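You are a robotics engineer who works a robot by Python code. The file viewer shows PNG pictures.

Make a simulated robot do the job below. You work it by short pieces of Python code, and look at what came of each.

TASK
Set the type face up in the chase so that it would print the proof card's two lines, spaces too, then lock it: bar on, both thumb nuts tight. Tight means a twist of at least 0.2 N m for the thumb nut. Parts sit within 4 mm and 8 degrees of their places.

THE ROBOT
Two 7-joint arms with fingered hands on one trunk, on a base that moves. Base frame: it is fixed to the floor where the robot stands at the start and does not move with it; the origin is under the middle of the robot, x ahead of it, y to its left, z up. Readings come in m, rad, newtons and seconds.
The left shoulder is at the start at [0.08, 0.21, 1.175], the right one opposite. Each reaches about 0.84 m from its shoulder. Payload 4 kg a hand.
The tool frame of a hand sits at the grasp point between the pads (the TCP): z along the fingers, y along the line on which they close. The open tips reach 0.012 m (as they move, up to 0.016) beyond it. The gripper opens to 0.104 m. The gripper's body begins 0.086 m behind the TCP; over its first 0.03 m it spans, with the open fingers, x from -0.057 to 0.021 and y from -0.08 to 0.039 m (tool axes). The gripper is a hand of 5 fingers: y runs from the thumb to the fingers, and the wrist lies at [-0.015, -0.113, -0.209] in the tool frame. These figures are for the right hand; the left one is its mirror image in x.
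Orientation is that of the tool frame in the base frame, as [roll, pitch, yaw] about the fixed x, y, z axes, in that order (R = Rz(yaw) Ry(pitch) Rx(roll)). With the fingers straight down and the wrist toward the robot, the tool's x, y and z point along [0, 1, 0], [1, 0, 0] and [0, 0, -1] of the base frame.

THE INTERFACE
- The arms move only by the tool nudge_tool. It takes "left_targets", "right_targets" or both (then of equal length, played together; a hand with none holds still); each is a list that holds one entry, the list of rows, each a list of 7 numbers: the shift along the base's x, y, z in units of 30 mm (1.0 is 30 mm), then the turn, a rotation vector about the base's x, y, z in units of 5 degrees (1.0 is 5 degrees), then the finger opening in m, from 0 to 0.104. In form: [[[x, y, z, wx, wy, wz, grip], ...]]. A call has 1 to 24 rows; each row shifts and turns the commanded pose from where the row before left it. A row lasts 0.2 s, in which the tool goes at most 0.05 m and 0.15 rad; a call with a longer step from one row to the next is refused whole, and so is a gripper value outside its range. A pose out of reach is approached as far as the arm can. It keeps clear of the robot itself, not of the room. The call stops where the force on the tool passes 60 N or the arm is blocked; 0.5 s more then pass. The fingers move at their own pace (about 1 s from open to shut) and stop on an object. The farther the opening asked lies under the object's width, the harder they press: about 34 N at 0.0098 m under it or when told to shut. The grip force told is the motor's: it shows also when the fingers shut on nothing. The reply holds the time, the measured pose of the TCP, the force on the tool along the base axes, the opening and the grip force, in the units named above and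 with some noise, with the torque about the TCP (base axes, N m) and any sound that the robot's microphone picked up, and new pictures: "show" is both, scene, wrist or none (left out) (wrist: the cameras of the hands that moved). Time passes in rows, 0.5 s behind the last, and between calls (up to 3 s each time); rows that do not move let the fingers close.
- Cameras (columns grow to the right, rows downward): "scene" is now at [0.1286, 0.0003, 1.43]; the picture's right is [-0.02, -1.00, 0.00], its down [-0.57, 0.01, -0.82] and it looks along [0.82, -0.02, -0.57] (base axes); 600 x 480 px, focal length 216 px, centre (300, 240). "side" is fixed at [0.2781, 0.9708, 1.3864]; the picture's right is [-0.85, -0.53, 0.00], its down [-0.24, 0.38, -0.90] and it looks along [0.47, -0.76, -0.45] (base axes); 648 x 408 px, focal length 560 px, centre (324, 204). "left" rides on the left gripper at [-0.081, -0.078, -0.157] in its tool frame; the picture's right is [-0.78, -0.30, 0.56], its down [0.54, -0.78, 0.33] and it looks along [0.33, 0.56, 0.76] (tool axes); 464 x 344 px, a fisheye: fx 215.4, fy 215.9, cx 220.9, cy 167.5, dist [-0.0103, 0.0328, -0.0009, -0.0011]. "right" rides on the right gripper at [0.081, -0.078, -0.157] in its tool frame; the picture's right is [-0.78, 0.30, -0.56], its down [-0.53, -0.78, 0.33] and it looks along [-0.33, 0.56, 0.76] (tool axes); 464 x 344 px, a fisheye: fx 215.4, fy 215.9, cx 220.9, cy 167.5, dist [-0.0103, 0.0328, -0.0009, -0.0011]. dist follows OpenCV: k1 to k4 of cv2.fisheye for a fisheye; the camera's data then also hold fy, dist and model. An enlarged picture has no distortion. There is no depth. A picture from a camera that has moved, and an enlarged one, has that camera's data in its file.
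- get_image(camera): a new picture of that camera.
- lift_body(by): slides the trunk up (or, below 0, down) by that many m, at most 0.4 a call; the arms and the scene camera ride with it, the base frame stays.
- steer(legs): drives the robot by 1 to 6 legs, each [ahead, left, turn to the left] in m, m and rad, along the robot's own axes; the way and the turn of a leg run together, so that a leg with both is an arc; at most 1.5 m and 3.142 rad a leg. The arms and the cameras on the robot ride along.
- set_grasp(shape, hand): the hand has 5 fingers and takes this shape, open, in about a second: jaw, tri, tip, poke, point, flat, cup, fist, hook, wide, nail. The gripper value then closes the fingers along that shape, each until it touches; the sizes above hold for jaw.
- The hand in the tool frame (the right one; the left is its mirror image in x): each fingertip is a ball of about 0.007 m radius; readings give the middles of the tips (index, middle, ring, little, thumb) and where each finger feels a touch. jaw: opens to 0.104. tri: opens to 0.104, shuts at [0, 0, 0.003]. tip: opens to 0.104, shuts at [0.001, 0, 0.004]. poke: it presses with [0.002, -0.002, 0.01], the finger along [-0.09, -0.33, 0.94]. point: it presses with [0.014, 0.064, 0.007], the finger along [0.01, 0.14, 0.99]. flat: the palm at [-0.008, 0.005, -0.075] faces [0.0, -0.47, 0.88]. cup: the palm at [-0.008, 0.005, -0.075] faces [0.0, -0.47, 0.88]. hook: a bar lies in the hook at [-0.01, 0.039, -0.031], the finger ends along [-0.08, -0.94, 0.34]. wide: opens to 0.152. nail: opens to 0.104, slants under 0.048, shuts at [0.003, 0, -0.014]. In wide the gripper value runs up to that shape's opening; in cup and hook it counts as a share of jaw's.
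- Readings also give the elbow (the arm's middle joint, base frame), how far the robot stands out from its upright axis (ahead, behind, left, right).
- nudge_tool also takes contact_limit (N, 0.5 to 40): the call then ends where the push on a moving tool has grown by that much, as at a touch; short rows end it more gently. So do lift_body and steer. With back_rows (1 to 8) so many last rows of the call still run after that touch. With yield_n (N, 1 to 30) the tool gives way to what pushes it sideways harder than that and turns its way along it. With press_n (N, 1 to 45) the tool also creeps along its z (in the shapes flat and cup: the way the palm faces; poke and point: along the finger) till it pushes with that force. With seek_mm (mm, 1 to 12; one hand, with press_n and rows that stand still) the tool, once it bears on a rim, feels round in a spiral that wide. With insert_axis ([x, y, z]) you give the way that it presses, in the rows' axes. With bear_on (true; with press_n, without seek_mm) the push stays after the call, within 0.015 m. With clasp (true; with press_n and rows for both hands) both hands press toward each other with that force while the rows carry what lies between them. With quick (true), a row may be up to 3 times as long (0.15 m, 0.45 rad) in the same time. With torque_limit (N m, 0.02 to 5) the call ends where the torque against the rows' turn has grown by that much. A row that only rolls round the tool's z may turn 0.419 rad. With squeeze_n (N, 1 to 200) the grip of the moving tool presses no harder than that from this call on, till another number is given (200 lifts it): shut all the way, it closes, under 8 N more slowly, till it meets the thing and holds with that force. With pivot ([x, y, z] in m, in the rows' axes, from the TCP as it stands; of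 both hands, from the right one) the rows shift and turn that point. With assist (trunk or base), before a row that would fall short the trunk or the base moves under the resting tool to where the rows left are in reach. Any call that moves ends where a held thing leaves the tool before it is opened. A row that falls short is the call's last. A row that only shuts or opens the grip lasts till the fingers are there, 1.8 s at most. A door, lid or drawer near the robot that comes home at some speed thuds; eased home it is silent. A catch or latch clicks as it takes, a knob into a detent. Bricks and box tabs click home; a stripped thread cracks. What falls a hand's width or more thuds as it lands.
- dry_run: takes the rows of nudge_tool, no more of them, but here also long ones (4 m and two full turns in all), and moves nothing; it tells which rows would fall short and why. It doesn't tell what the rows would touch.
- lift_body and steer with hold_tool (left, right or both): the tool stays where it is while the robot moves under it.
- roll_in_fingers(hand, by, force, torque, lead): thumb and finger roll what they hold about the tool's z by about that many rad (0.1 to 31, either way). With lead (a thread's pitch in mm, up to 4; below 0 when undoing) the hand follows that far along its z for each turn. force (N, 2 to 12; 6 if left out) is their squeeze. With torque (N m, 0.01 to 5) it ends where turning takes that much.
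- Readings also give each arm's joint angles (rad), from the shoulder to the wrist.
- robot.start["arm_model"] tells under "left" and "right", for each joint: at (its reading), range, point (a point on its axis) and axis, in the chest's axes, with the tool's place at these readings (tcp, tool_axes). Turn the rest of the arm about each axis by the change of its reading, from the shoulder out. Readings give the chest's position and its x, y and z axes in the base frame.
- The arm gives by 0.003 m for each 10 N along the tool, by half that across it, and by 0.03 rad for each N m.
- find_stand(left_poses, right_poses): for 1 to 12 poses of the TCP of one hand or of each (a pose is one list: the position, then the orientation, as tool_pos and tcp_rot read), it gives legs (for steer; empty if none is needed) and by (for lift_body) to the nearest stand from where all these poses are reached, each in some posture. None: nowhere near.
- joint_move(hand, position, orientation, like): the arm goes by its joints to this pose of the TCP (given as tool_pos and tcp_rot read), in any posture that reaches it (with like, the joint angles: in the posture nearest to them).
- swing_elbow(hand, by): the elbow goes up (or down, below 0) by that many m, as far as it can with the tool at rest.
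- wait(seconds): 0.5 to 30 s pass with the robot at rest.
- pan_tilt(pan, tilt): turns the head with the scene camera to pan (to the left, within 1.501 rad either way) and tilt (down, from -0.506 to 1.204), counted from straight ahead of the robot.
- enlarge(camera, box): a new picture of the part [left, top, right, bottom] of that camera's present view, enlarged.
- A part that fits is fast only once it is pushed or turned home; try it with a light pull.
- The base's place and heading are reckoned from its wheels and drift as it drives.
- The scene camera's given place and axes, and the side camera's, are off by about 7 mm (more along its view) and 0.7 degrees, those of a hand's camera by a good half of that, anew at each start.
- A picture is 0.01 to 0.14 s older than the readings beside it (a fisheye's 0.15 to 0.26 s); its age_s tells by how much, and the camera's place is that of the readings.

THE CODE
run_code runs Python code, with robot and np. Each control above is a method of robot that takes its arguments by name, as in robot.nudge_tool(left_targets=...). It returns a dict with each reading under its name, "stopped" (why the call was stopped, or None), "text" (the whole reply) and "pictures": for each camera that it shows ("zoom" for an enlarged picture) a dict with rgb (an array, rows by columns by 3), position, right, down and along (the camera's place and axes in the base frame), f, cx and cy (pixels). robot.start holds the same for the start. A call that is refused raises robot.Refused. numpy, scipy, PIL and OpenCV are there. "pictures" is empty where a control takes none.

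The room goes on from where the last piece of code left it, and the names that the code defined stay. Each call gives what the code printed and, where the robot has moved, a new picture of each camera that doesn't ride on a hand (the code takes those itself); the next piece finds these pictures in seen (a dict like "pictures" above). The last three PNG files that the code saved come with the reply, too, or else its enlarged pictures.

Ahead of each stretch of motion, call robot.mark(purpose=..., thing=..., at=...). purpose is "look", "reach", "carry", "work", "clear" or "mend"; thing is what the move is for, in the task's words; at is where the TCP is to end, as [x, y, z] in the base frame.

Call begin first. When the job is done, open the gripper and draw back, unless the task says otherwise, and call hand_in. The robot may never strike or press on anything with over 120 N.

Request:
begin()

```text
The code runs in /workdir/runs/start0.
t: 0.0
left_tool_pos: [0.4433, 0.3576, 1.1763]
left_tcp_rot: [-3.139, 0.002, 1.571]
left_wrist_force: [0.6, -0.2, 0.7]
left_moment: [-0.01, -0.01, -0.01]
left_gripper_width: 0.1039
left_gripper_force: 0.1
left_shape: jaw
left_fingertips: [[-0.0056, 0.0577, 0.0028], [0.0111, 0.0591, 0.0046], [0.028, 0.0602, 0.0005], [0.0432, 0.0577, -0.0183], [0.0, -0.0588, 0.0023]]
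left_joint angles: [1.147, 1.525, -0.62, 1.712, 1.314, -1.937, 0.363]
left_elbow: [0.1898, 0.4858, 1.1459]
right_tool_pos: [0.4855, -0.0903, 1.1376]
right_tcp_rot: [-3.14, 0.001, 1.571]
right_wrist_force: [0.0, -0.6, -0.3]
right_moment: [-0.03, 0.0, -0.04]
right_gripper_width: 0.1036
right_gripper_force: 0.0
right_shape: jaw
right_fingertips: [[0.0063, 0.0582, 0.0032], [-0.0113, 0.0592, 0.0035], [-0.0279, 0.0589, 0.0009], [-0.0427, 0.0575, -0.0194], [0.0001, -0.059, 0.0021]]
right_joint angles: [-0.85, 1.351, 0.581, 1.758, -0.997, -2.014, -0.407]
right_elbow: [0.2628, 0.0168, 1.0941]
trunk travel left (down, up): [-0.55, 0.29]
robot x, y, heading: [-0.002, 0.0005, 0.0]
stands out: [0.561, 0.27, 0.559, 0.299]
chest position: [0.0028, 0.0021, 1.1749]
chest axes: [[1.0, 0.0, -0.0024], [0.0, 1.0, -0.0016], [0.0024, 0.0016, 1.0]]
head pan, tilt: [-0.021, 0.599]
at 0 s; pictures: scene, side
```

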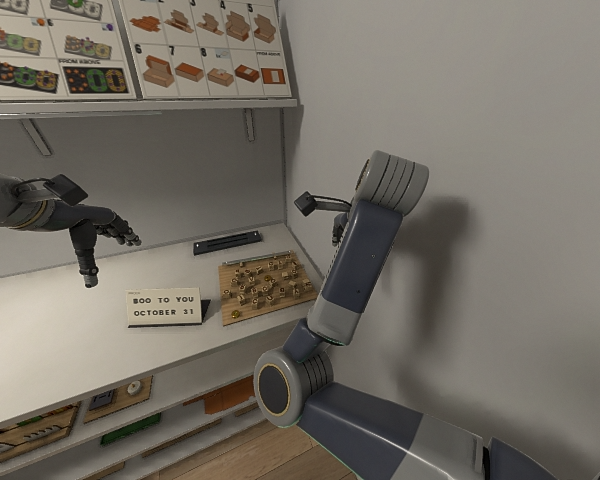

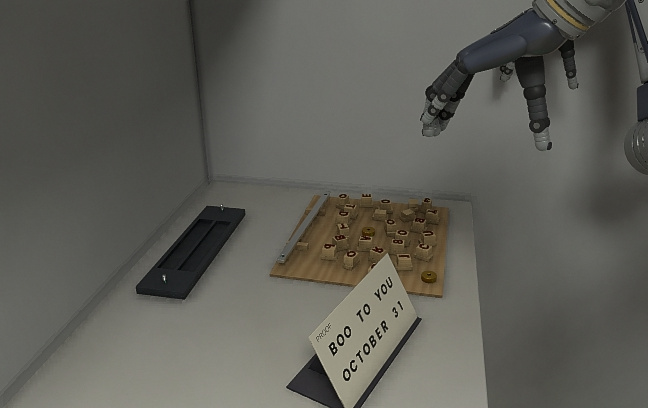

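```python
print(robot.start.keys())
for k,v in robot.start.items():
    if k not in('pictures','text'): print(k,v)
for k,p in robot.start['pictures'].items():
    print(k,{a:b for a,b in p.items() if a!='rgb'})
r=robot.enlarge(camera='scene',box=[210,240,330,336])
r=robot.enlarge(camera='scene',box=[180,210,280,290])
r=robot.enlarge(camera='side',box=[260,180,460,306])
```

```text
dict_keys(['stopped', 'text', 't', 'left_tool_pos', 'left_tcp_rot', 'left_wrist_force', 'left_moment', 'left_gripper_width', 'left_gripper_force', 'left_shape', 'left_fingertips', 'left_joint angles', 'left_elbow', 'right_tool_pos', 'right_tcp_rot', 'right_wrist_force', 'right_moment', 'right_gripper_width', 'right_gripper_force', 'right_shape', 'right_fingertips', 'right_joint angles', 'right_elbow', 'trunk travel left (down, up)', 'robot x, y, heading', 'stands out', 'chest position', 'chest axes', 'head pan, tilt', 'pictures', 'arm_model'])
stopped None
t 0.0
left_tool_pos [0.4433, 0.3576, 1.1763]
left_tcp_rot [-3.139, 0.002, 1.571]
left_wrist_force [0.6, -0.2, 0.7]
left_moment [-0.01, -0.01, -0.01]
left_gripper_width 0.1039
left_gripper_force 0.1
left_shape jaw
left_fingertips [[-0.0056, 0.0577, 0.0028], [0.0111, 0.0591, 0.0046], [0.028, 0.0602, 0.0005], [0.0432, 0.0577, -0.0183], [0.0, -0.0588, 0.0023]]
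left_joint angles [1.147, 1.525, -0.62, 1.712, 1.314, -1.937, 0.363]
left_elbow [0.1898, 0.4858, 1.1459]
right_tool_pos [0.4855, -0.0903, 1.1376]
right_tcp_rot [-3.14, 0.001, 1.571]
right_wrist_force [0.0, -0.6, -0.3]
right_moment [-0.03, 0.0, -0.04]
right_gripper_width 0.1036
right_gripper_force 0.0
right_shape jaw
right_fingertips [[0.0063, 0.0582, 0.0032], [-0.0113, 0.0592, 0.0035], [-0.0279, 0.0589, 0.0009], [-0.0427, 0.0575, -0.0194], [0.0001, -0.059, 0.0021]]
right_joint angles [-0.85, 1.351, 0.581, 1.758, -0.997, -2.014, -0.407]
right_elbow [0.2628, 0.0168, 1.0941]
trunk travel left (down, up) [-0.55, 0.29]
robot x, y, heading [-0.002, 0.0005, 0.0]
stands out [0.561, 0.27, 0.559, 0.299]
chest position [0.0028, 0.0021, 1.1749]
chest axes [[1.0, 0.0, -0.0024], [0.0, 1.0, -0.0016], [0.0024, 0.0016, 1.0]]
head pan, tilt [-0.021, 0.599]
arm_model {'left': {'at': [1.14668, 1.52524, -0.61907, 1.71234, 1.31493, -1.93679, 0.36233], 'range': [[-1.8675, 1.8675], [-1.15192, 2.16421], [-2.56563, 2.56563], [0.03491, 2.56563], [-2.86234, 2.86234], [-2.00713, 2.00713], [-3.00197, 3.00197]], 'point': [[0.077, 0.208, 0.0706], [0.0772, 0.2081, 0.0006], [0.1142, 0.2901, -0.0033], [0.1897, 0.4854, -0.0286], [0.226, 0.4361, 0.048], [0.3236, 0.3682, 0.2137], [0.366, 0.3683, 0.158]], 'axis': [[-0.0024, -0.0016, 1.0], [0.9114, -0.4115, 0.0015], [-0.4112, -0.9105, 0.0431], [0.7328, -0.3583, -0.5785], [-0.4787, 0.3326, -0.8125], [-0.2823, -0.9346, -0.2163], [-0.6049, -0.0016, 0.7963]], 'slides': [False, False, False, False, False, False, False], 'tcp': [0.4379, 0.3536, 0.0049], 'tool_axes': [[0.0001, 1.0, 0.0021], [1.0, -0.0001, 0.0039], [0.0039, 0.0021, -1.0]]}, 'right': {'at': [-0.85032, 1.35054, 0.58085, 1.75824, -0.99571, -2.01394, -0.40631], 'range': [[-1.8675, 1.8675], [-1.15192, 2.16421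], [-2.56563, 2.56563], [0.03491, 2.56563], [-2.86234, 2.86234], [-2.00713, 2.00713], [-3.00197, 3.00197]], 'point': [[0.077, -0.212, 0.07], [0.0772, -0.2119, 0.0], [0.1352, -0.1458, -0.0195], [0.2599, 0.0128, -0.0811], [0.2838, -0.0353, 0.001], [0.3656, -0.1085, 0.1729], [0.408, -0.1084, 0.1171]], 'axis': [[0.0024, 0.0016, -1.0], [0.7515, -0.6598, 0.0008], [0.6444, 0.7337, -0.2157], [0.5505, -0.6408, -0.5351], [0.4014, -0.3589, 0.8427], [-0.3149, -0.918, -0.2409], [0.6049, 0.0015, -0.7963]], 'slides': [False, False, False, False, False, False, False], 'tcp': [0.4799, -0.0931, -0.0359], 'tool_axes': [[0.0002, 1.0, 0.002], [1.0, -0.0002, 0.0038], [0.0038, 0.002, -1.0]]}}
scene {'position': array([1.286e-01, 3.000e-04, 1.430e+00]), 'right': array([-0.0204, -0.9998,  0.0016]), 'down': array([-0.5652,  0.0102, -0.8249]), 'along': array([ 0.8247, -0.0177, -0.5653]), 'f': 215.8, 'cx': 300.0, 'cy': 240.0, 'age_s': 0.036}
right {'position': array([ 0.4077, -0.0088,  1.2934]), 'right': array([ 0.2964, -0.7755,  0.5574]), 'down': array([-0.7766, -0.5354, -0.332 ]), 'along': array([ 0.556 , -0.3345, -0.761 ]), 'f': 215.4, 'cx': 220.9, 'cy': 167.5, 'fy': 215.9, 'dist': array([-0.0103,  0.0328, -0.0009, -0.0011]), 'model': 'fisheye', 'age_s': 0.18}
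left {'position': array([0.3656, 0.276 , 1.3336]), 'right': array([-0.2956, -0.7778, -0.5547]), 'down': array([-0.778 ,  0.533 , -0.3327]), 'along': array([ 0.5544,  0.3331, -0.7627]), 'f': 215.4, 'cx': 220.9, 'cy': 167.5, 'fy': 215.9, 'dist': array([-0.0103,  0.0328, -0.0009, -0.0011]), 'model': 'fisheye', 'age_s': 0.232}
side {'position': array([0.2781, 0.9708, 1.3864]), 'right': array([-0.8481, -0.5298,  0.    ]), 'down': array([-0.2359,  0.3777, -0.8954]), 'along': array([ 0.4743, -0.7594, -0.4453]), 'f': 560.5, 'cx': 324.0, 'cy': 204.0, 'age_s': 0.031}
at 0 s; pictures: 002_zoom.png, 003_zoom.png, 004_zoom.png
```

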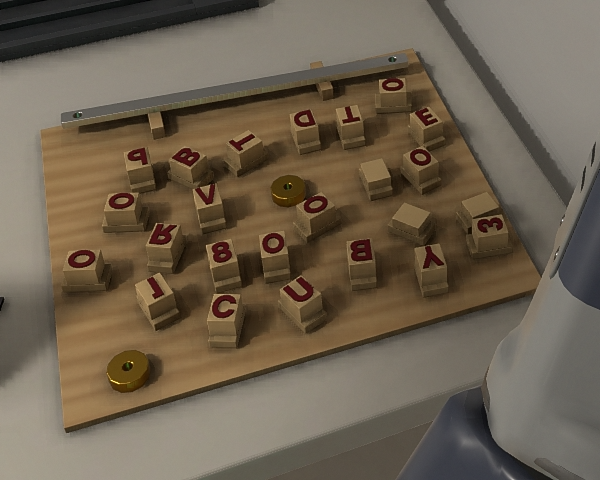

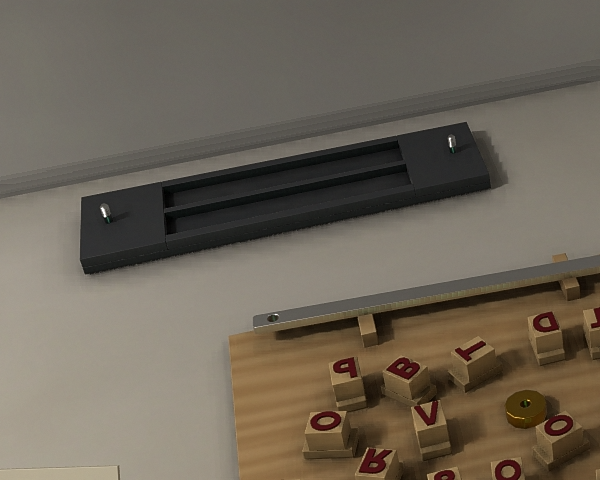

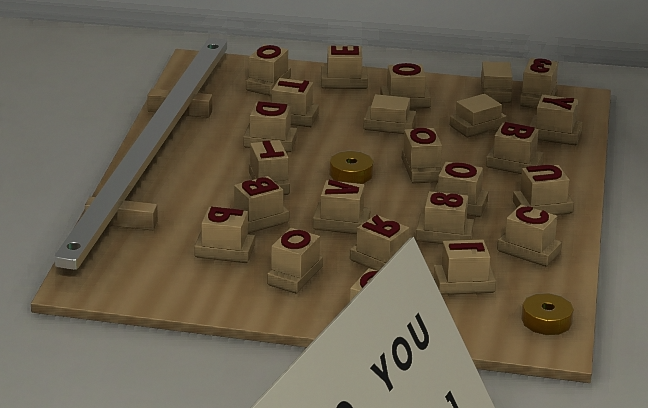

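```python
import cv2
from PIL import Image
def save(p,name):
    Image.fromarray(np.asarray(p['rgb']).astype(np.uint8)).save(name)
r=robot.get_image(camera='right'); save(r['pictures']['right'],'r0.png'); pr0=r['pictures']['right']
r=robot.get_image(camera='left'); save(r['pictures']['left'],'l0.png'); pl0=r['pictures']['left']
r=robot.enlarge(camera='scene',box=[115,270,215,350]); save(r['pictures']['zoom'],'card.png'); print({a:b for a,b in r['pictures']['zoom'].items() if a!='rgb'})
```

```text
{'position': array([1.286e-01, 3.000e-04, 1.430e+00]), 'right': array([-0.0204, -0.9998,  0.0016]), 'down': array([-0.5652,  0.0102, -0.8249]), 'along': array([ 0.8247, -0.0177, -0.5653]), 'f': 1294.7, 'cx': 1110.0, 'cy': -180.0, 'age_s': 0.036}
at 0 s; pictures: r0.png, l0.png, card.png
```

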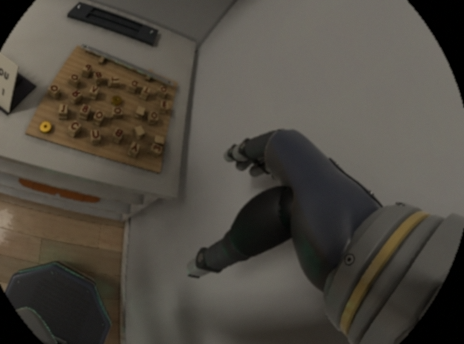

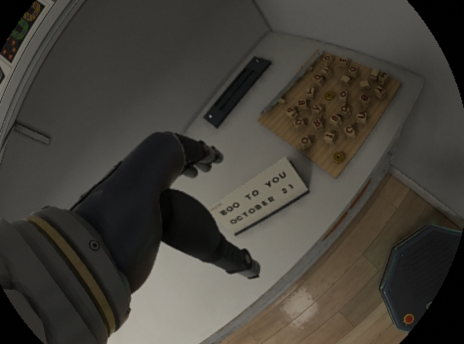

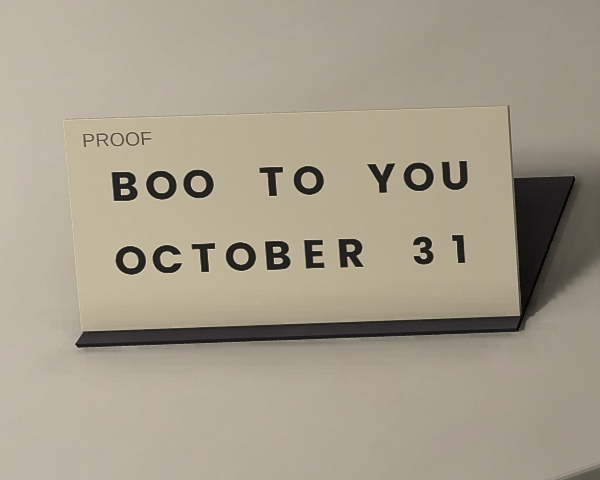

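```python
import pickle,os
PICS={}
def zoom(cam,box,name):
    r=robot.enlarge(camera=cam,box=list(box)); p=r['pictures']['zoom']; PICS[name]=p; save(p,name+'.png'); return p
p=zoom('side',[130,195,260,305],'side_chase')
print({a:b for a,b in p.items() if a!='rgb'},p['rgb'].shape)
p=zoom('right',[60,-0,170,60],'r_chase')
print({a:b for a,b in p.items() if a!='rgb'},p['rgb'].shape)
p=zoom('right',[20,35,190,180],'r_board')
print({a:b for a,b in p.items() if a!='rgb'},p['rgb'].shape)
```

```text
{'position': array([0.2781, 0.9708, 1.3864]), 'right': array([-0.8481, -0.5298,  0.    ]), 'down': array([-0.2359,  0.3777, -0.8954]), 'along': array([ 0.4743, -0.7594, -0.4453]), 'f': 2078.9, 'cx': 802.5, 'cy': 33.4, 'age_s': 0.031} (408, 648, 3)
{'position': array([ 0.4077, -0.0088,  1.2934]), 'right': array([ 0.2964, -0.7755,  0.5574]), 'down': array([-0.7766, -0.5354, -0.332 ]), 'along': array([ 0.556 , -0.3345, -0.761 ]), 'f': 490.7, 'cx': 593.1, 'cy': 676.2, 'age_s': 0.18} (464, 464, 3)
{'position': array([ 0.4077, -0.0088,  1.2934]), 'right': array([ 0.2964, -0.7755,  0.5574]), 'down': array([-0.7766, -0.5354, -0.332 ]), 'along': array([ 0.556 , -0.3345, -0.761 ]), 'f': 323.5, 'cx': 510.5, 'cy': 386.6, 'age_s': 0.18} (464, 464, 3)
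at 0 s; pictures: side_chase.png, r_chase.png, r_board.png
```

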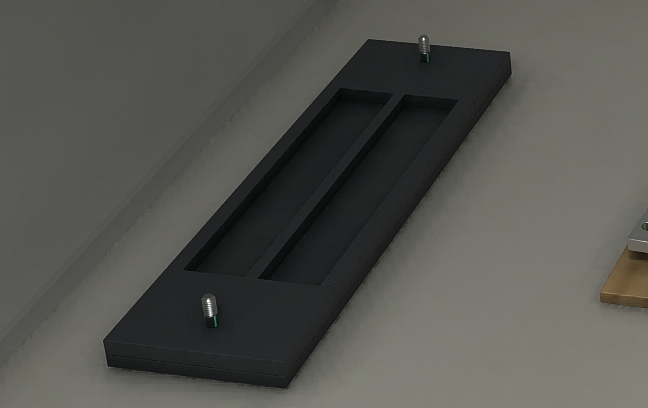

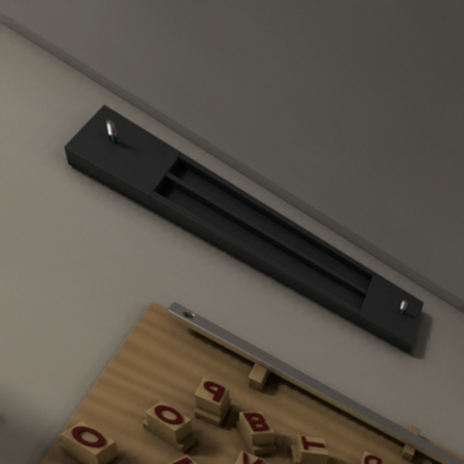

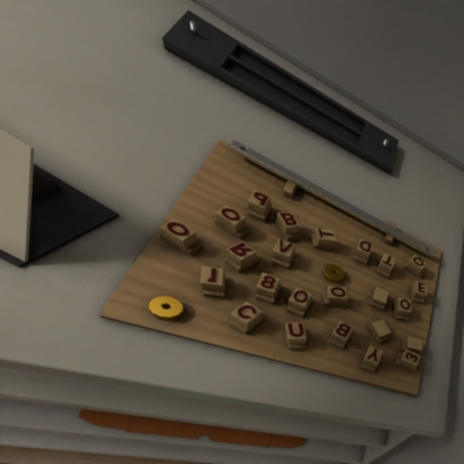

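```python
p=zoom('scene',[180,210,280,290],'sc_chase')
p=zoom('scene',[215,245,315,325],'sc_board')
p=zoom('side',[265,185,373,253],'sd_b1')
p=zoom('side',[345,185,453,253],'sd_b2')
p=zoom('side',[265,232,373,300],'sd_b3')
p=zoom('side',[345,232,453,300],'sd_b4')
p=zoom('left',[195,40,280,135],'l_chase')
p=zoom('left',[250,40,410,180],'l_board')
def ray(p,u,v):
    d=p['along']+p['right']*(u-p['cx'])/p['f']+p['down']*(v-p['cy'])/p['f']
    return np.array(p['position']),d/np.linalg.norm(d)
def proj(p,X):
    X=np.asarray(X,float)-p['position']
    z=X@p['along']
    return np.stack([p['cx']+p['f']*(X@p['right'])/z,p['cy']+p['f']*(X@p['down'])/z],-1)
def tri(obs):
    A=np.zeros((3,3));b=np.zeros(3)
    for n,u,v in obs:
        o,d=ray(PICS[n] if isinstance(n,str) else n,u,v);M=np.eye(3)-np.outer(d,d);A+=M;b+=M@o
    X=np.linalg.solve(A,b)
    res=[]
    for n,u,v in obs:
        o,d=ray(PICS[n] if isinstance(n,str) else n,u,v);res.append(np.linalg.norm(np.cross(X-o,d)))
    return X,np.round(np.array(res)*1000,1)
def onz(p,u,v,z):
    o,d=ray(PICS[p] if isinstance(p,str) else p,u,v);return o+d*(z-o[2])/d[2]
def big(name,out,k=2,box=None):
    im=Image.fromarray(PICS[name]['rgb'].astype(np.uint8))
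    if box: im=im.crop(box)
    im.resize((im.width*k,im.height*k),Image.BICUBIC).save(out)
big('sc_board','a.png');big('l_chase','b.png');big('l_board','c.png')
```

```text
at 0 s; pictures: a.png, b.png, c.png
```

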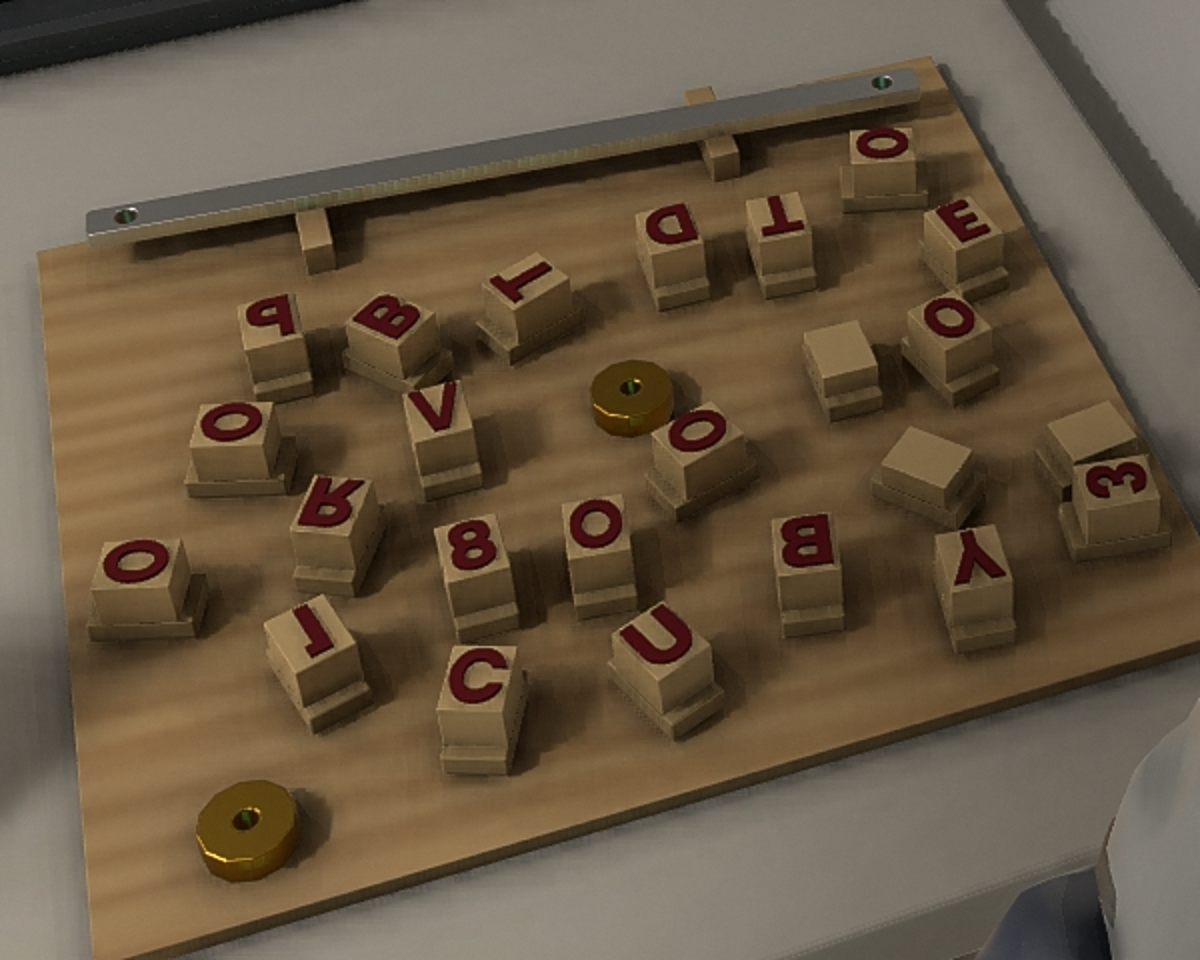

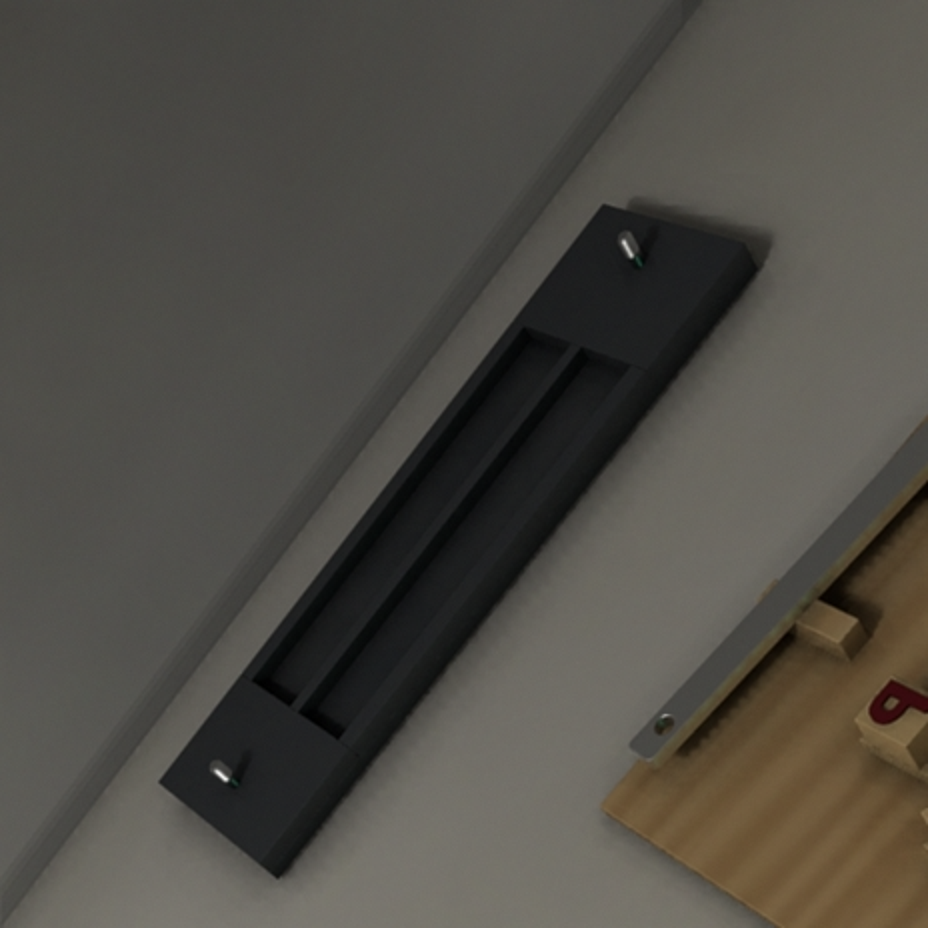

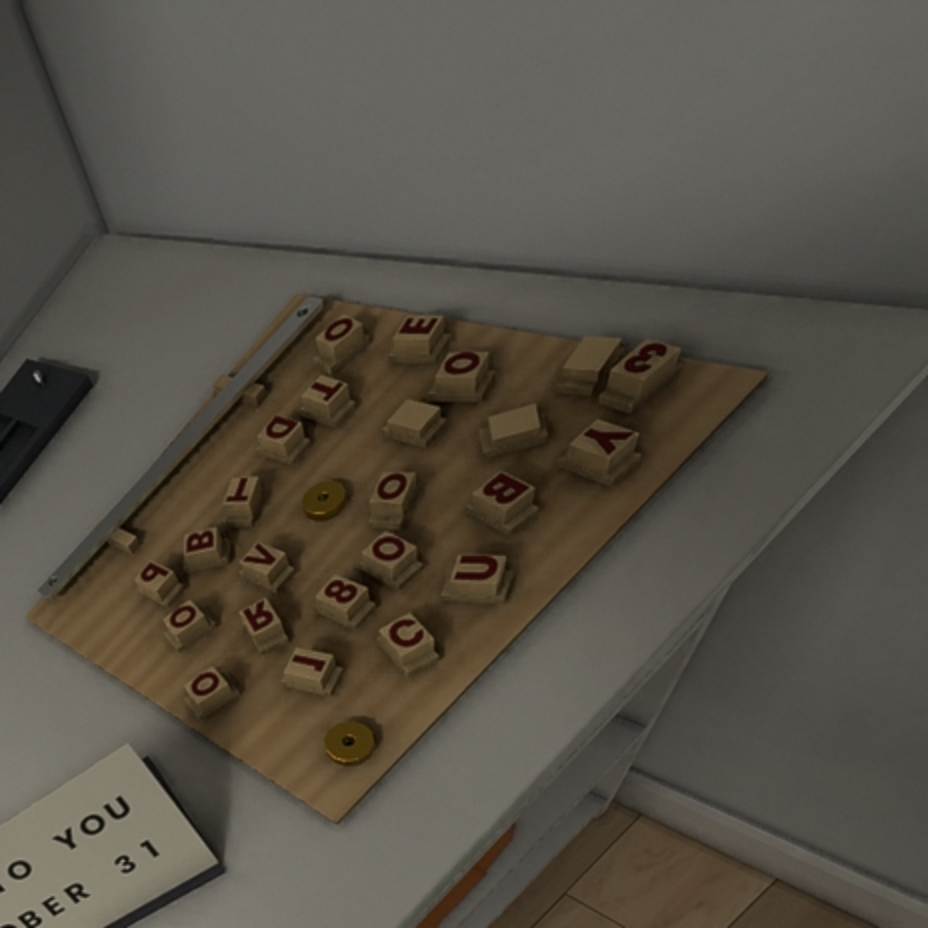

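```python
big('sc_chase','a.png');big('r_board','b.png');big('side_chase','c.png')
```

```text
at 0 s; pictures: a.png, b.png, c.png
```

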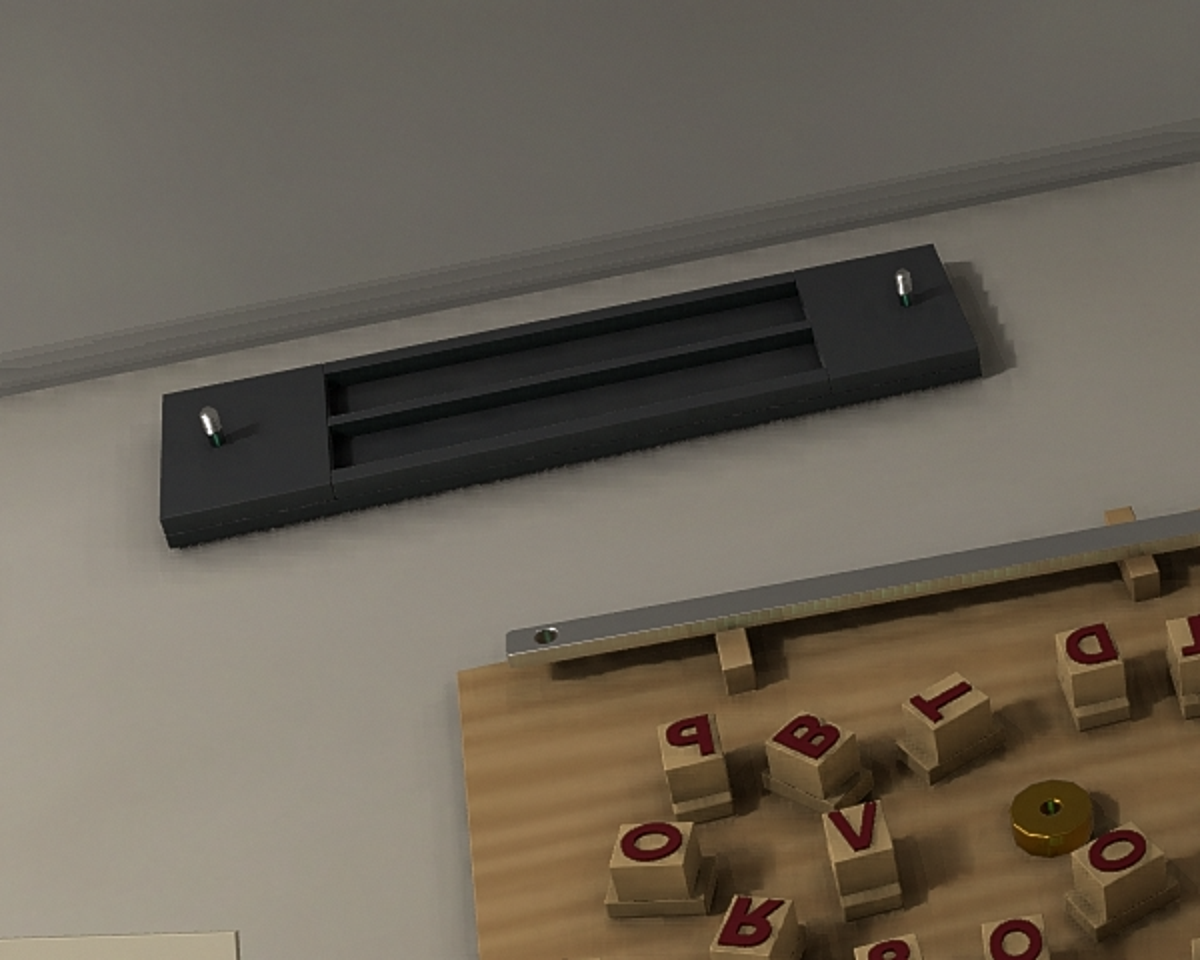

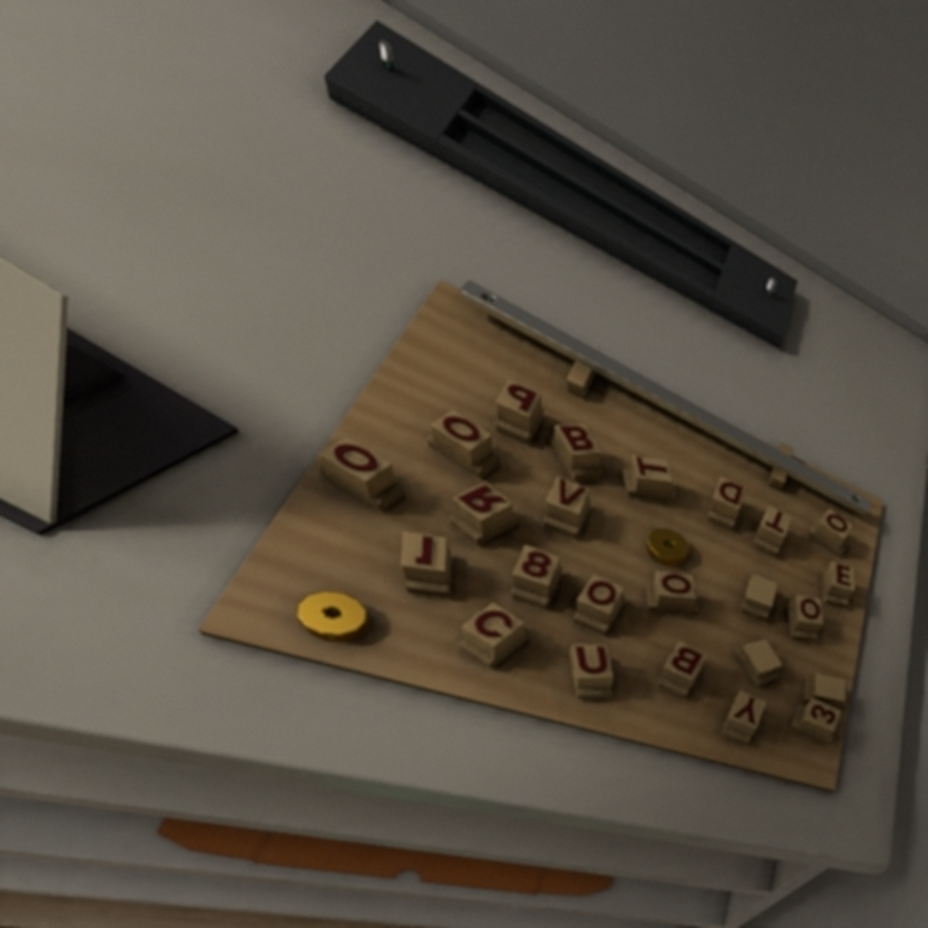

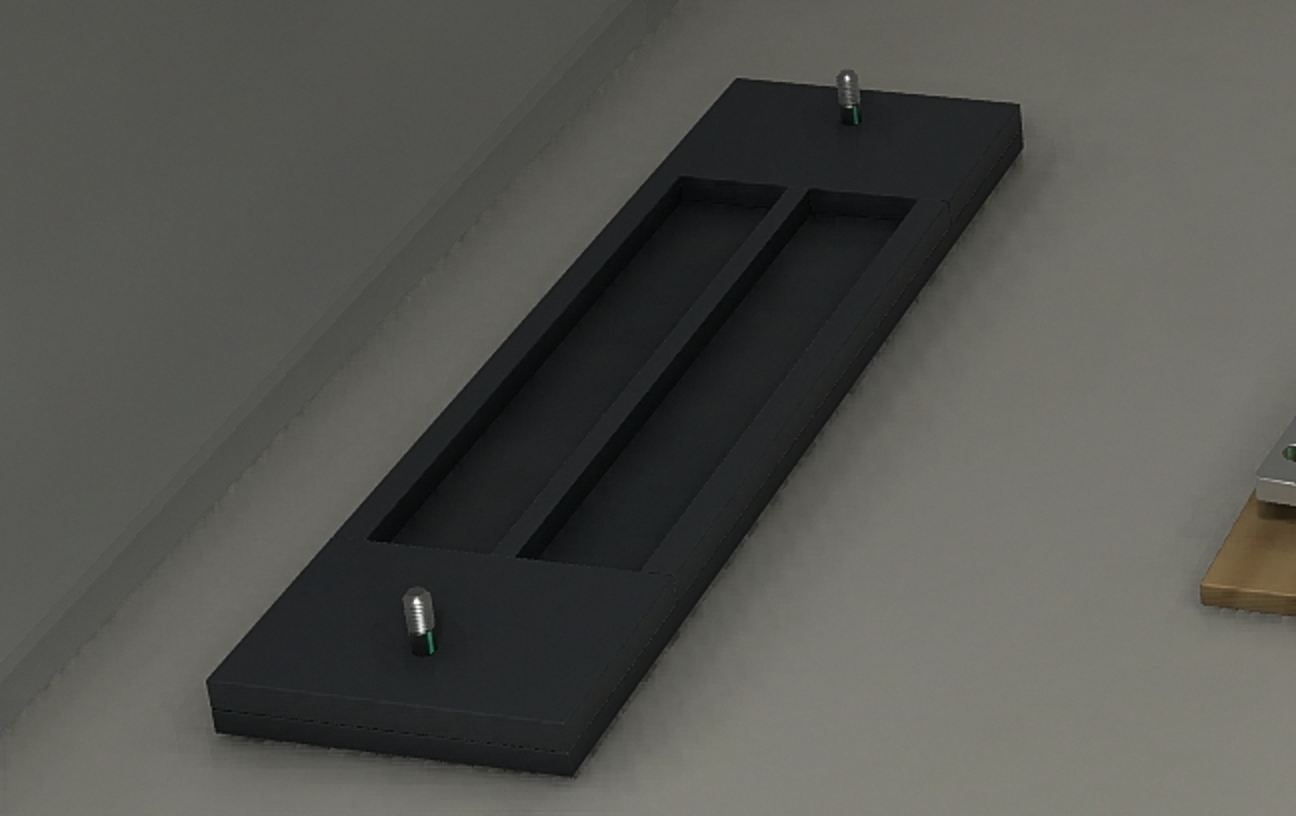

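```python
p=zoom('side',[262,180,462,306],'sd_board')
big('sd_board','a.png');big('sd_b2','b.png');big('r_chase','c.png')
```

```text
at 0 s; pictures: a.png, b.png, c.png
```

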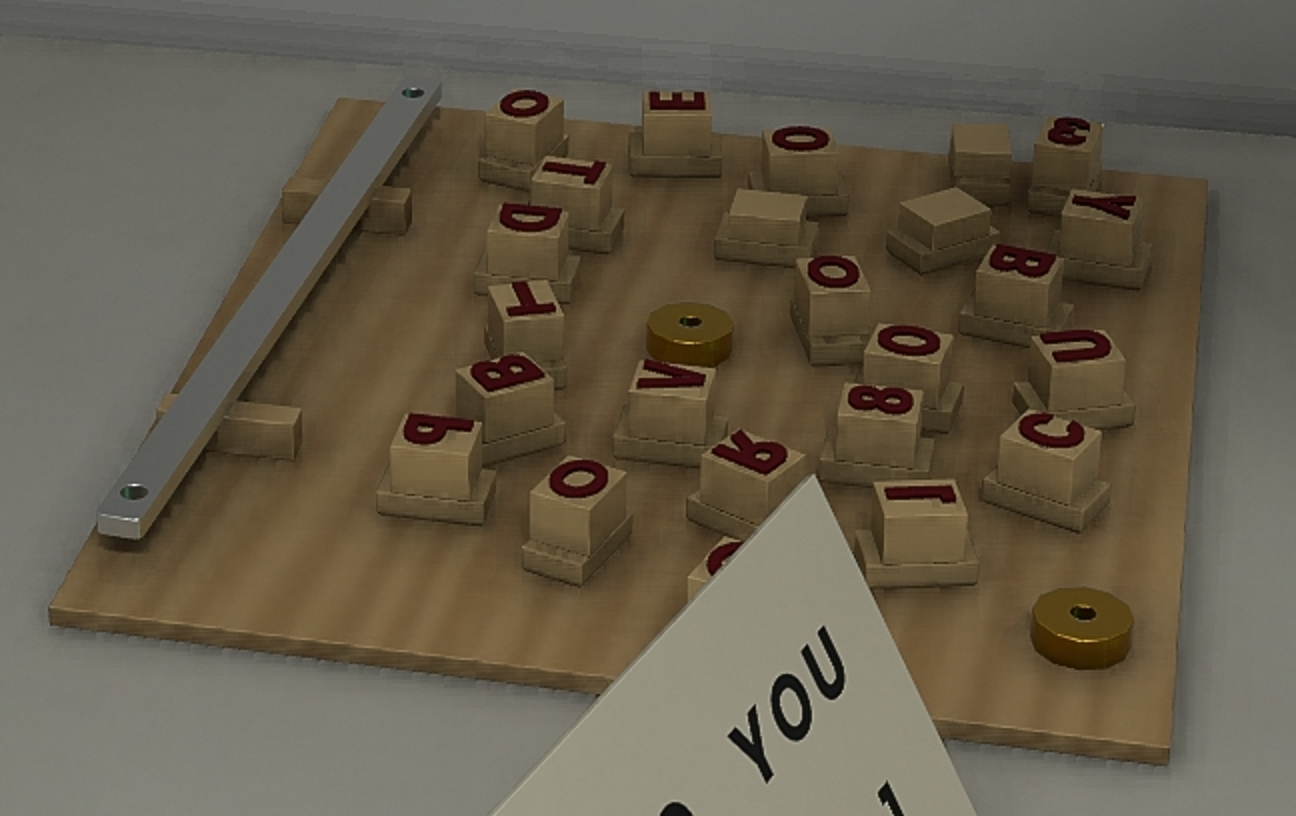

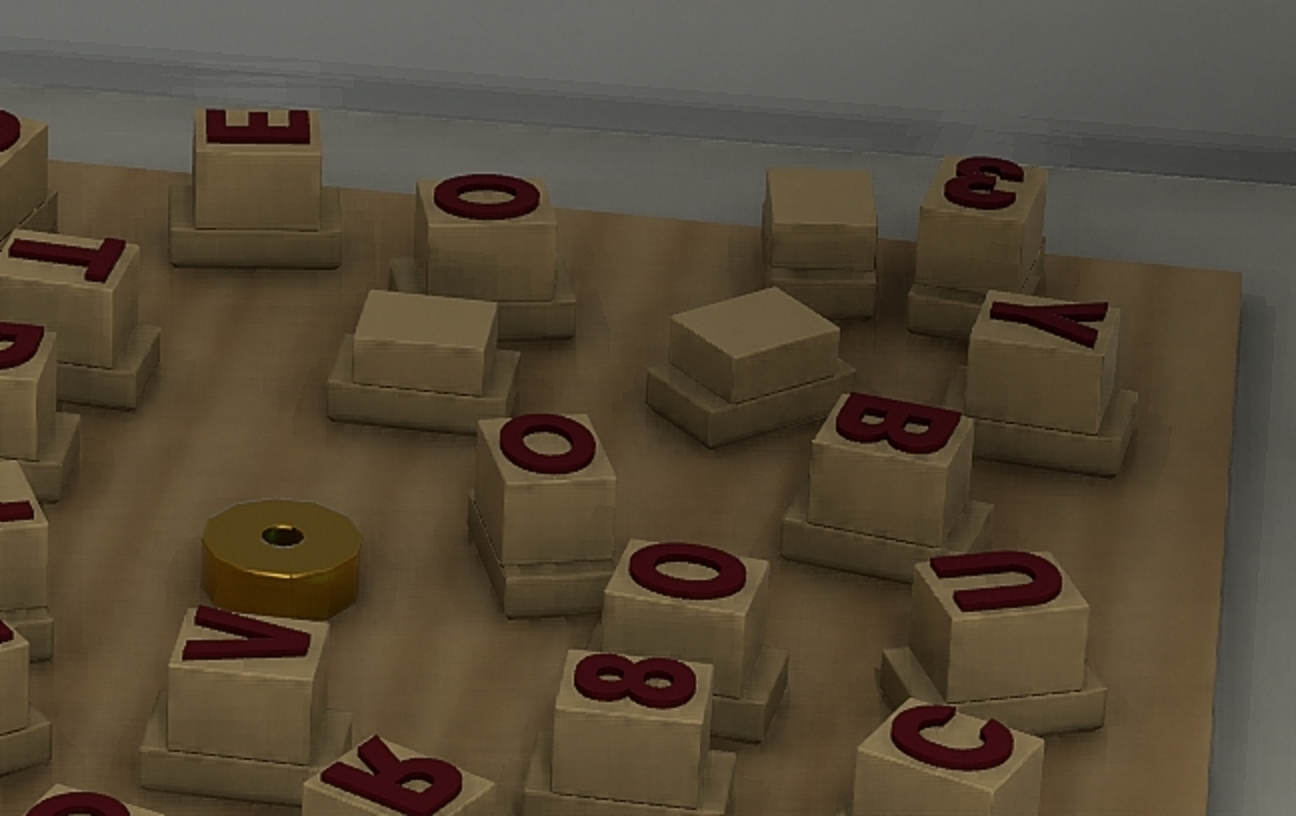

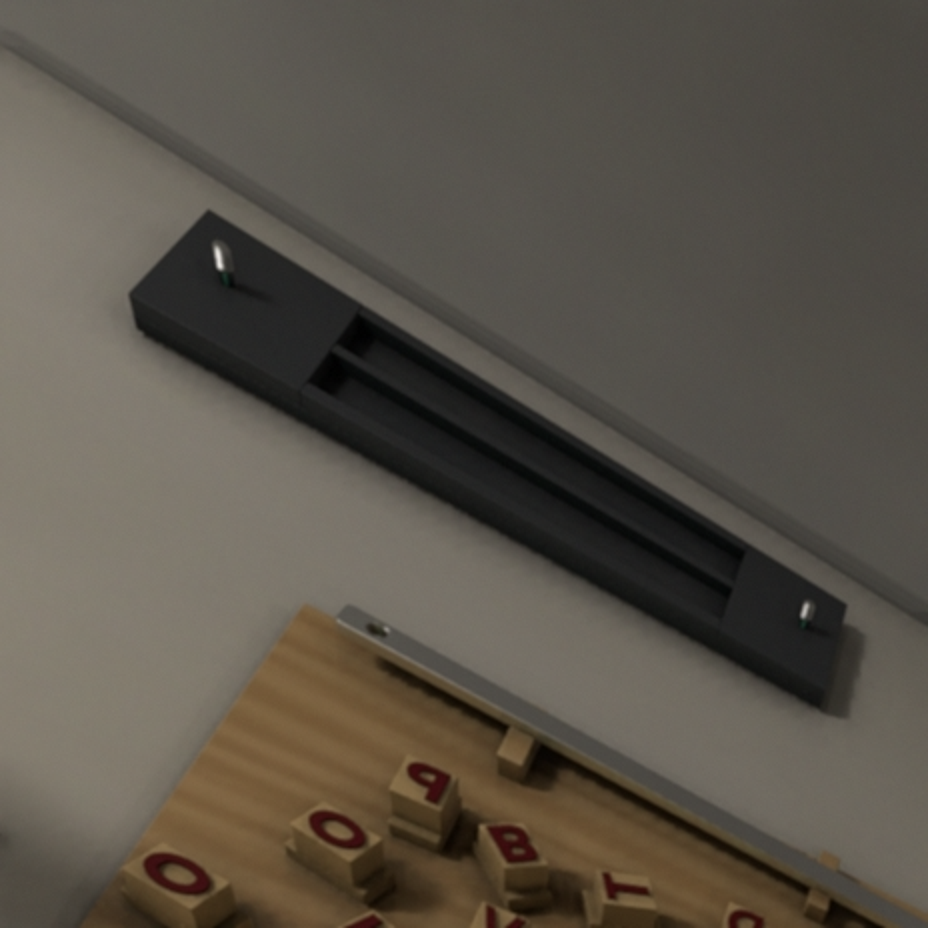

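```python
from scipy.optimize import least_squares
from scipy.spatial.transform import Rotation as Rot
OBS={
'cA':[('sc_chase',163,395),('side_chase',207,681),('l_chase',160,782),('r_chase',208,209)],
'cB':[('sc_chase',161,519),('side_chase',564,724),('r_chase',130,293)],
'cC':[('sc_chase',977,346),('side_chase',1020,103),('l_chase',742,241)],
'cD':[('sc_chase',933,244),('side_chase',737,78),('l_chase',604,204),('r_chase',846,604)],
'sL':[('sc_chase',209,410),('side_chase',417,590),('l_chase',214,767),('r_chase',219,244)],
'sR':[('sc_chase',903,271),('side_chase',847,72),('l_chase',624,235),('r_chase',809,603)],
'bBL':[('sc_board',38,253),('sd_board',50,605),('l_board',26,617),('r_board',442,282),('l_chase',601,806),('r_chase',305,604)],
'bBR':[('sc_board',931,57),('sd_board',337,98),('l_board',301,292),('r_board',884,503)],
'bFL':[('sd_board',1169,746),('l_board',339,822),('r_board',201,630)],
'bFR':[('sd_board',1207,179),('l_board',766,372),('r_board',836,787)],
'n1':[('sc_board',246,818),('sd_board',1083,612),('l_board',348,741),('r_board',331,611)],
'n2':[('sc_board',630,386),('sd_board',690,321),('l_board',323,497),('r_board',669,543)],
'hL':[('sc_board',125,216),('sd_board',134,491),('l_board',53,581),('r_board',487,297),('l_chase',664,724),('r_chase',377,629)],
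'hR':[('sc_board',881,82),('sd_board',412,92),('l_board',302,313),('r_board',856,498)],
'O1':[('sc_board',882,143),('sd_board',524,103),('l_board',339,331),('r_board',837,522)],
'O2':[('sc_board',949,317),('sd_board',800,138),('l_board',461,363),('r_board',810,608)],
'O3':[('sc_board',697,430),('sd_board',833,271),('l_board',393,486),('r_board',677,584)],
'O4':[('sc_board',595,523),('sd_board',909,340),('l_board',388,549),('r_board',602,594)],
'O5':[('sc_board',231,421),('sd_board',579,478),('l_board',183,616),('r_board',461,428)],
'O6':[('sc_board',135,561),('l_board',205,684),('r_board',356,458)],
'pAL':[('sc_chase',326,375),('side_chase',367,541),('l_chase',252,680)],
'pAR':[('sc_chase',797,280),('side_chase',681,177),('l_chase',526,326),('r_chase',745,551)],
}
camof=lambda n:{'sc':'scene','sd':'side','si':'side','l_':'left','r_':'right'}[n[:2]]
cams=['scene','side','left','right']
def corr(p,c):
    R=Rot.from_rotvec(c[3:]).as_matrix();q=dict(p)
    q['position']=p['position']+c[:3]
    for k in('right','down','along'):q[k]=R@p[k]
    return q
names=list(OBS)
X0=np.array([tri([(n,u/2,v/2) for n,u,v in OBS[k]])[0] for k in names])
for k,x in zip(names,X0): print(k,np.round(x,4),tri([(n,u/2,v/2) for n,u,v in OBS[k]])[1])
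def res(x):
    C=x[:24].reshape(4,6);X=x[24:].reshape(-1,3);r=[]
    for k,P in zip(names,X):
        for n,u,v in OBS[k]:
            r+=list((proj(corr(PICS[n],C[cams.index(camof(n))]),P)-np.array([u,v])/2)/0.7)
    for i in range(4):
        s=1 if i<2 else .55
        r+=list(C[i,:3]/(0.005*s))+list(C[i,3:]/(0.008*s))
    i=[names.index(k) for k in('bBL','bBR','bFL','bFR')];r+=list((X[i,2]-X[i,2].mean())/0.0003)
    i=[names.index(k) for k in('cA','cB','cC','cD','pAL','pAR')];r+=list((X[i,2]-X[i,2].mean())/0.0003)
    i=[names.index(k) for k in('O1','O2','O3','O4','O5','O6')];r+=list((X[i,2]-X[i,2].mean())/0.0003)
    return np.array(r)
s=least_squares(res,np.r_[np.zeros(24),X0.ravel()])
C=s.x[:24].reshape(4,6);X=s.x[24:].reshape(-1,3);PT=dict(zip(names,X))
print(np.round(C,4),np.sqrt(np.mean(s.fun**2)))
for k in names:print(k,np.round(PT[k],4))
```

```text
cA [0.9508 0.4824 0.853 ] [8.2 2.6 6.3 7.9]
cB [0.8731 0.4521 0.8549] [7.2 4.8 7.3]
cC [0.9768 0.1676 0.8526] [4.8 1.3 4.4]
cD [1.0537 0.1988 0.8547] [6.2 1.7 5.3 6.6]
sL [0.9171 0.449  0.8694] [9.  1.9 6.7 7.5]
sR [1.0072 0.2028 0.8705] [6.5 1.6 5.3 6.2]
bBL [0.7926 0.3259 0.8467] [9.5 2.4 5.7 4.7 5.  5.8]
bBR [0.898  0.0198 0.8458] [4.7 1.6 5.5 4.4]
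bFL [0.5143 0.2334 0.8495] [2.7 3.  5.6]
bFR [ 0.6186 -0.0678  0.8514] [2.5 2.6 5.1]
n1 [0.5531 0.1994 0.859 ] [9.6 4.6 5.2 5.6]
n2 [0.7127 0.1145 0.8578] [7.4 3.  5.2 5.1]
hL [0.7888 0.2917 0.8662] [9.1 2.7 4.8 5.  4.7 5.5]
hR [0.8575 0.0385 0.8659] [5.6 1.8 5.2 4.9]
O1 [0.8148 0.0373 0.872 ] [6.1 1.6 5.7 5.1]
O2 [0.7263 0.0144 0.8732] [6.4 2.4 4.5 4.6]
O3 [0.6781 0.0895 0.8731] [7.2 2.7 5.  4.8]
O4 [0.6414 0.116  0.8731] [7.9 3.  5.1 4.3]
O5 [0.6856 0.2305 0.8723] [8.3 3.2 5.2 5.9]
O6 [0.6291 0.2437 0.8765] [7.9 6.8 4.2]
pAL [0.9667 0.4223 0.8485] [5.9 0.8 5.9]
pAR [1.0262 0.2511 0.8544] [6.9 2.1 5.7 6.9]
[[-0.0124  0.0054  0.0061  0.0035  0.0004  0.0011]
 [ 0.0044 -0.0036 -0.0064  0.0017 -0.007  -0.0002]
 [ 0.0026  0.      0.0021  0.0054 -0.0037  0.0022]
 [-0.0002 -0.0006 -0.002  -0.002   0.0012  0.0035]] 0.5968527960473954
cA [0.9488 0.4874 0.8558]
cB [0.8701 0.4581 0.8558]
cC [0.9751 0.1749 0.8561]
cD [1.0537 0.2039 0.8559]
sL [0.9158 0.4541 0.8718]
sR [1.0074 0.2078 0.8715]
bBL [0.7947 0.3305 0.8456]
bBR [0.9006 0.0249 0.8453]
bFL [0.5184 0.235  0.8455]
bFR [ 0.6242 -0.0689  0.8455]
n1 [0.555  0.2042 0.8554]
n2 [0.7153 0.1189 0.8553]
hL [0.7911 0.2962 0.8648]
hR [0.86   0.0427 0.8643]
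O1 [0.8178 0.0412 0.8701]
O2 [0.7295 0.0177 0.87  ]
O3 [0.6809 0.0937 0.8701]
O4 [0.6439 0.1203 0.8701]
O5 [0.6874 0.2358 0.8702]
O6 [0.6322 0.2504 0.8701]
pAL [0.9615 0.429  0.8558]
pAR [1.0257 0.2564 0.8558]
at 0 s; pictures: none, as the robot has not moved
```

```python
CC={c:C[i] for i,c in enumerate(cams)}
p=zoom('scene',[0,280,330,480],'sc_floor')
p=zoom('right',[0,140,240,344],'r_floor')
p=zoom('left',[280,80,464,344],'l_floor')
big('sc_floor','a.png');big('r_floor','b.png');big('l_floor','c.png')
```

```text
at 0 s; pictures: a.png, b.png, c.png
```

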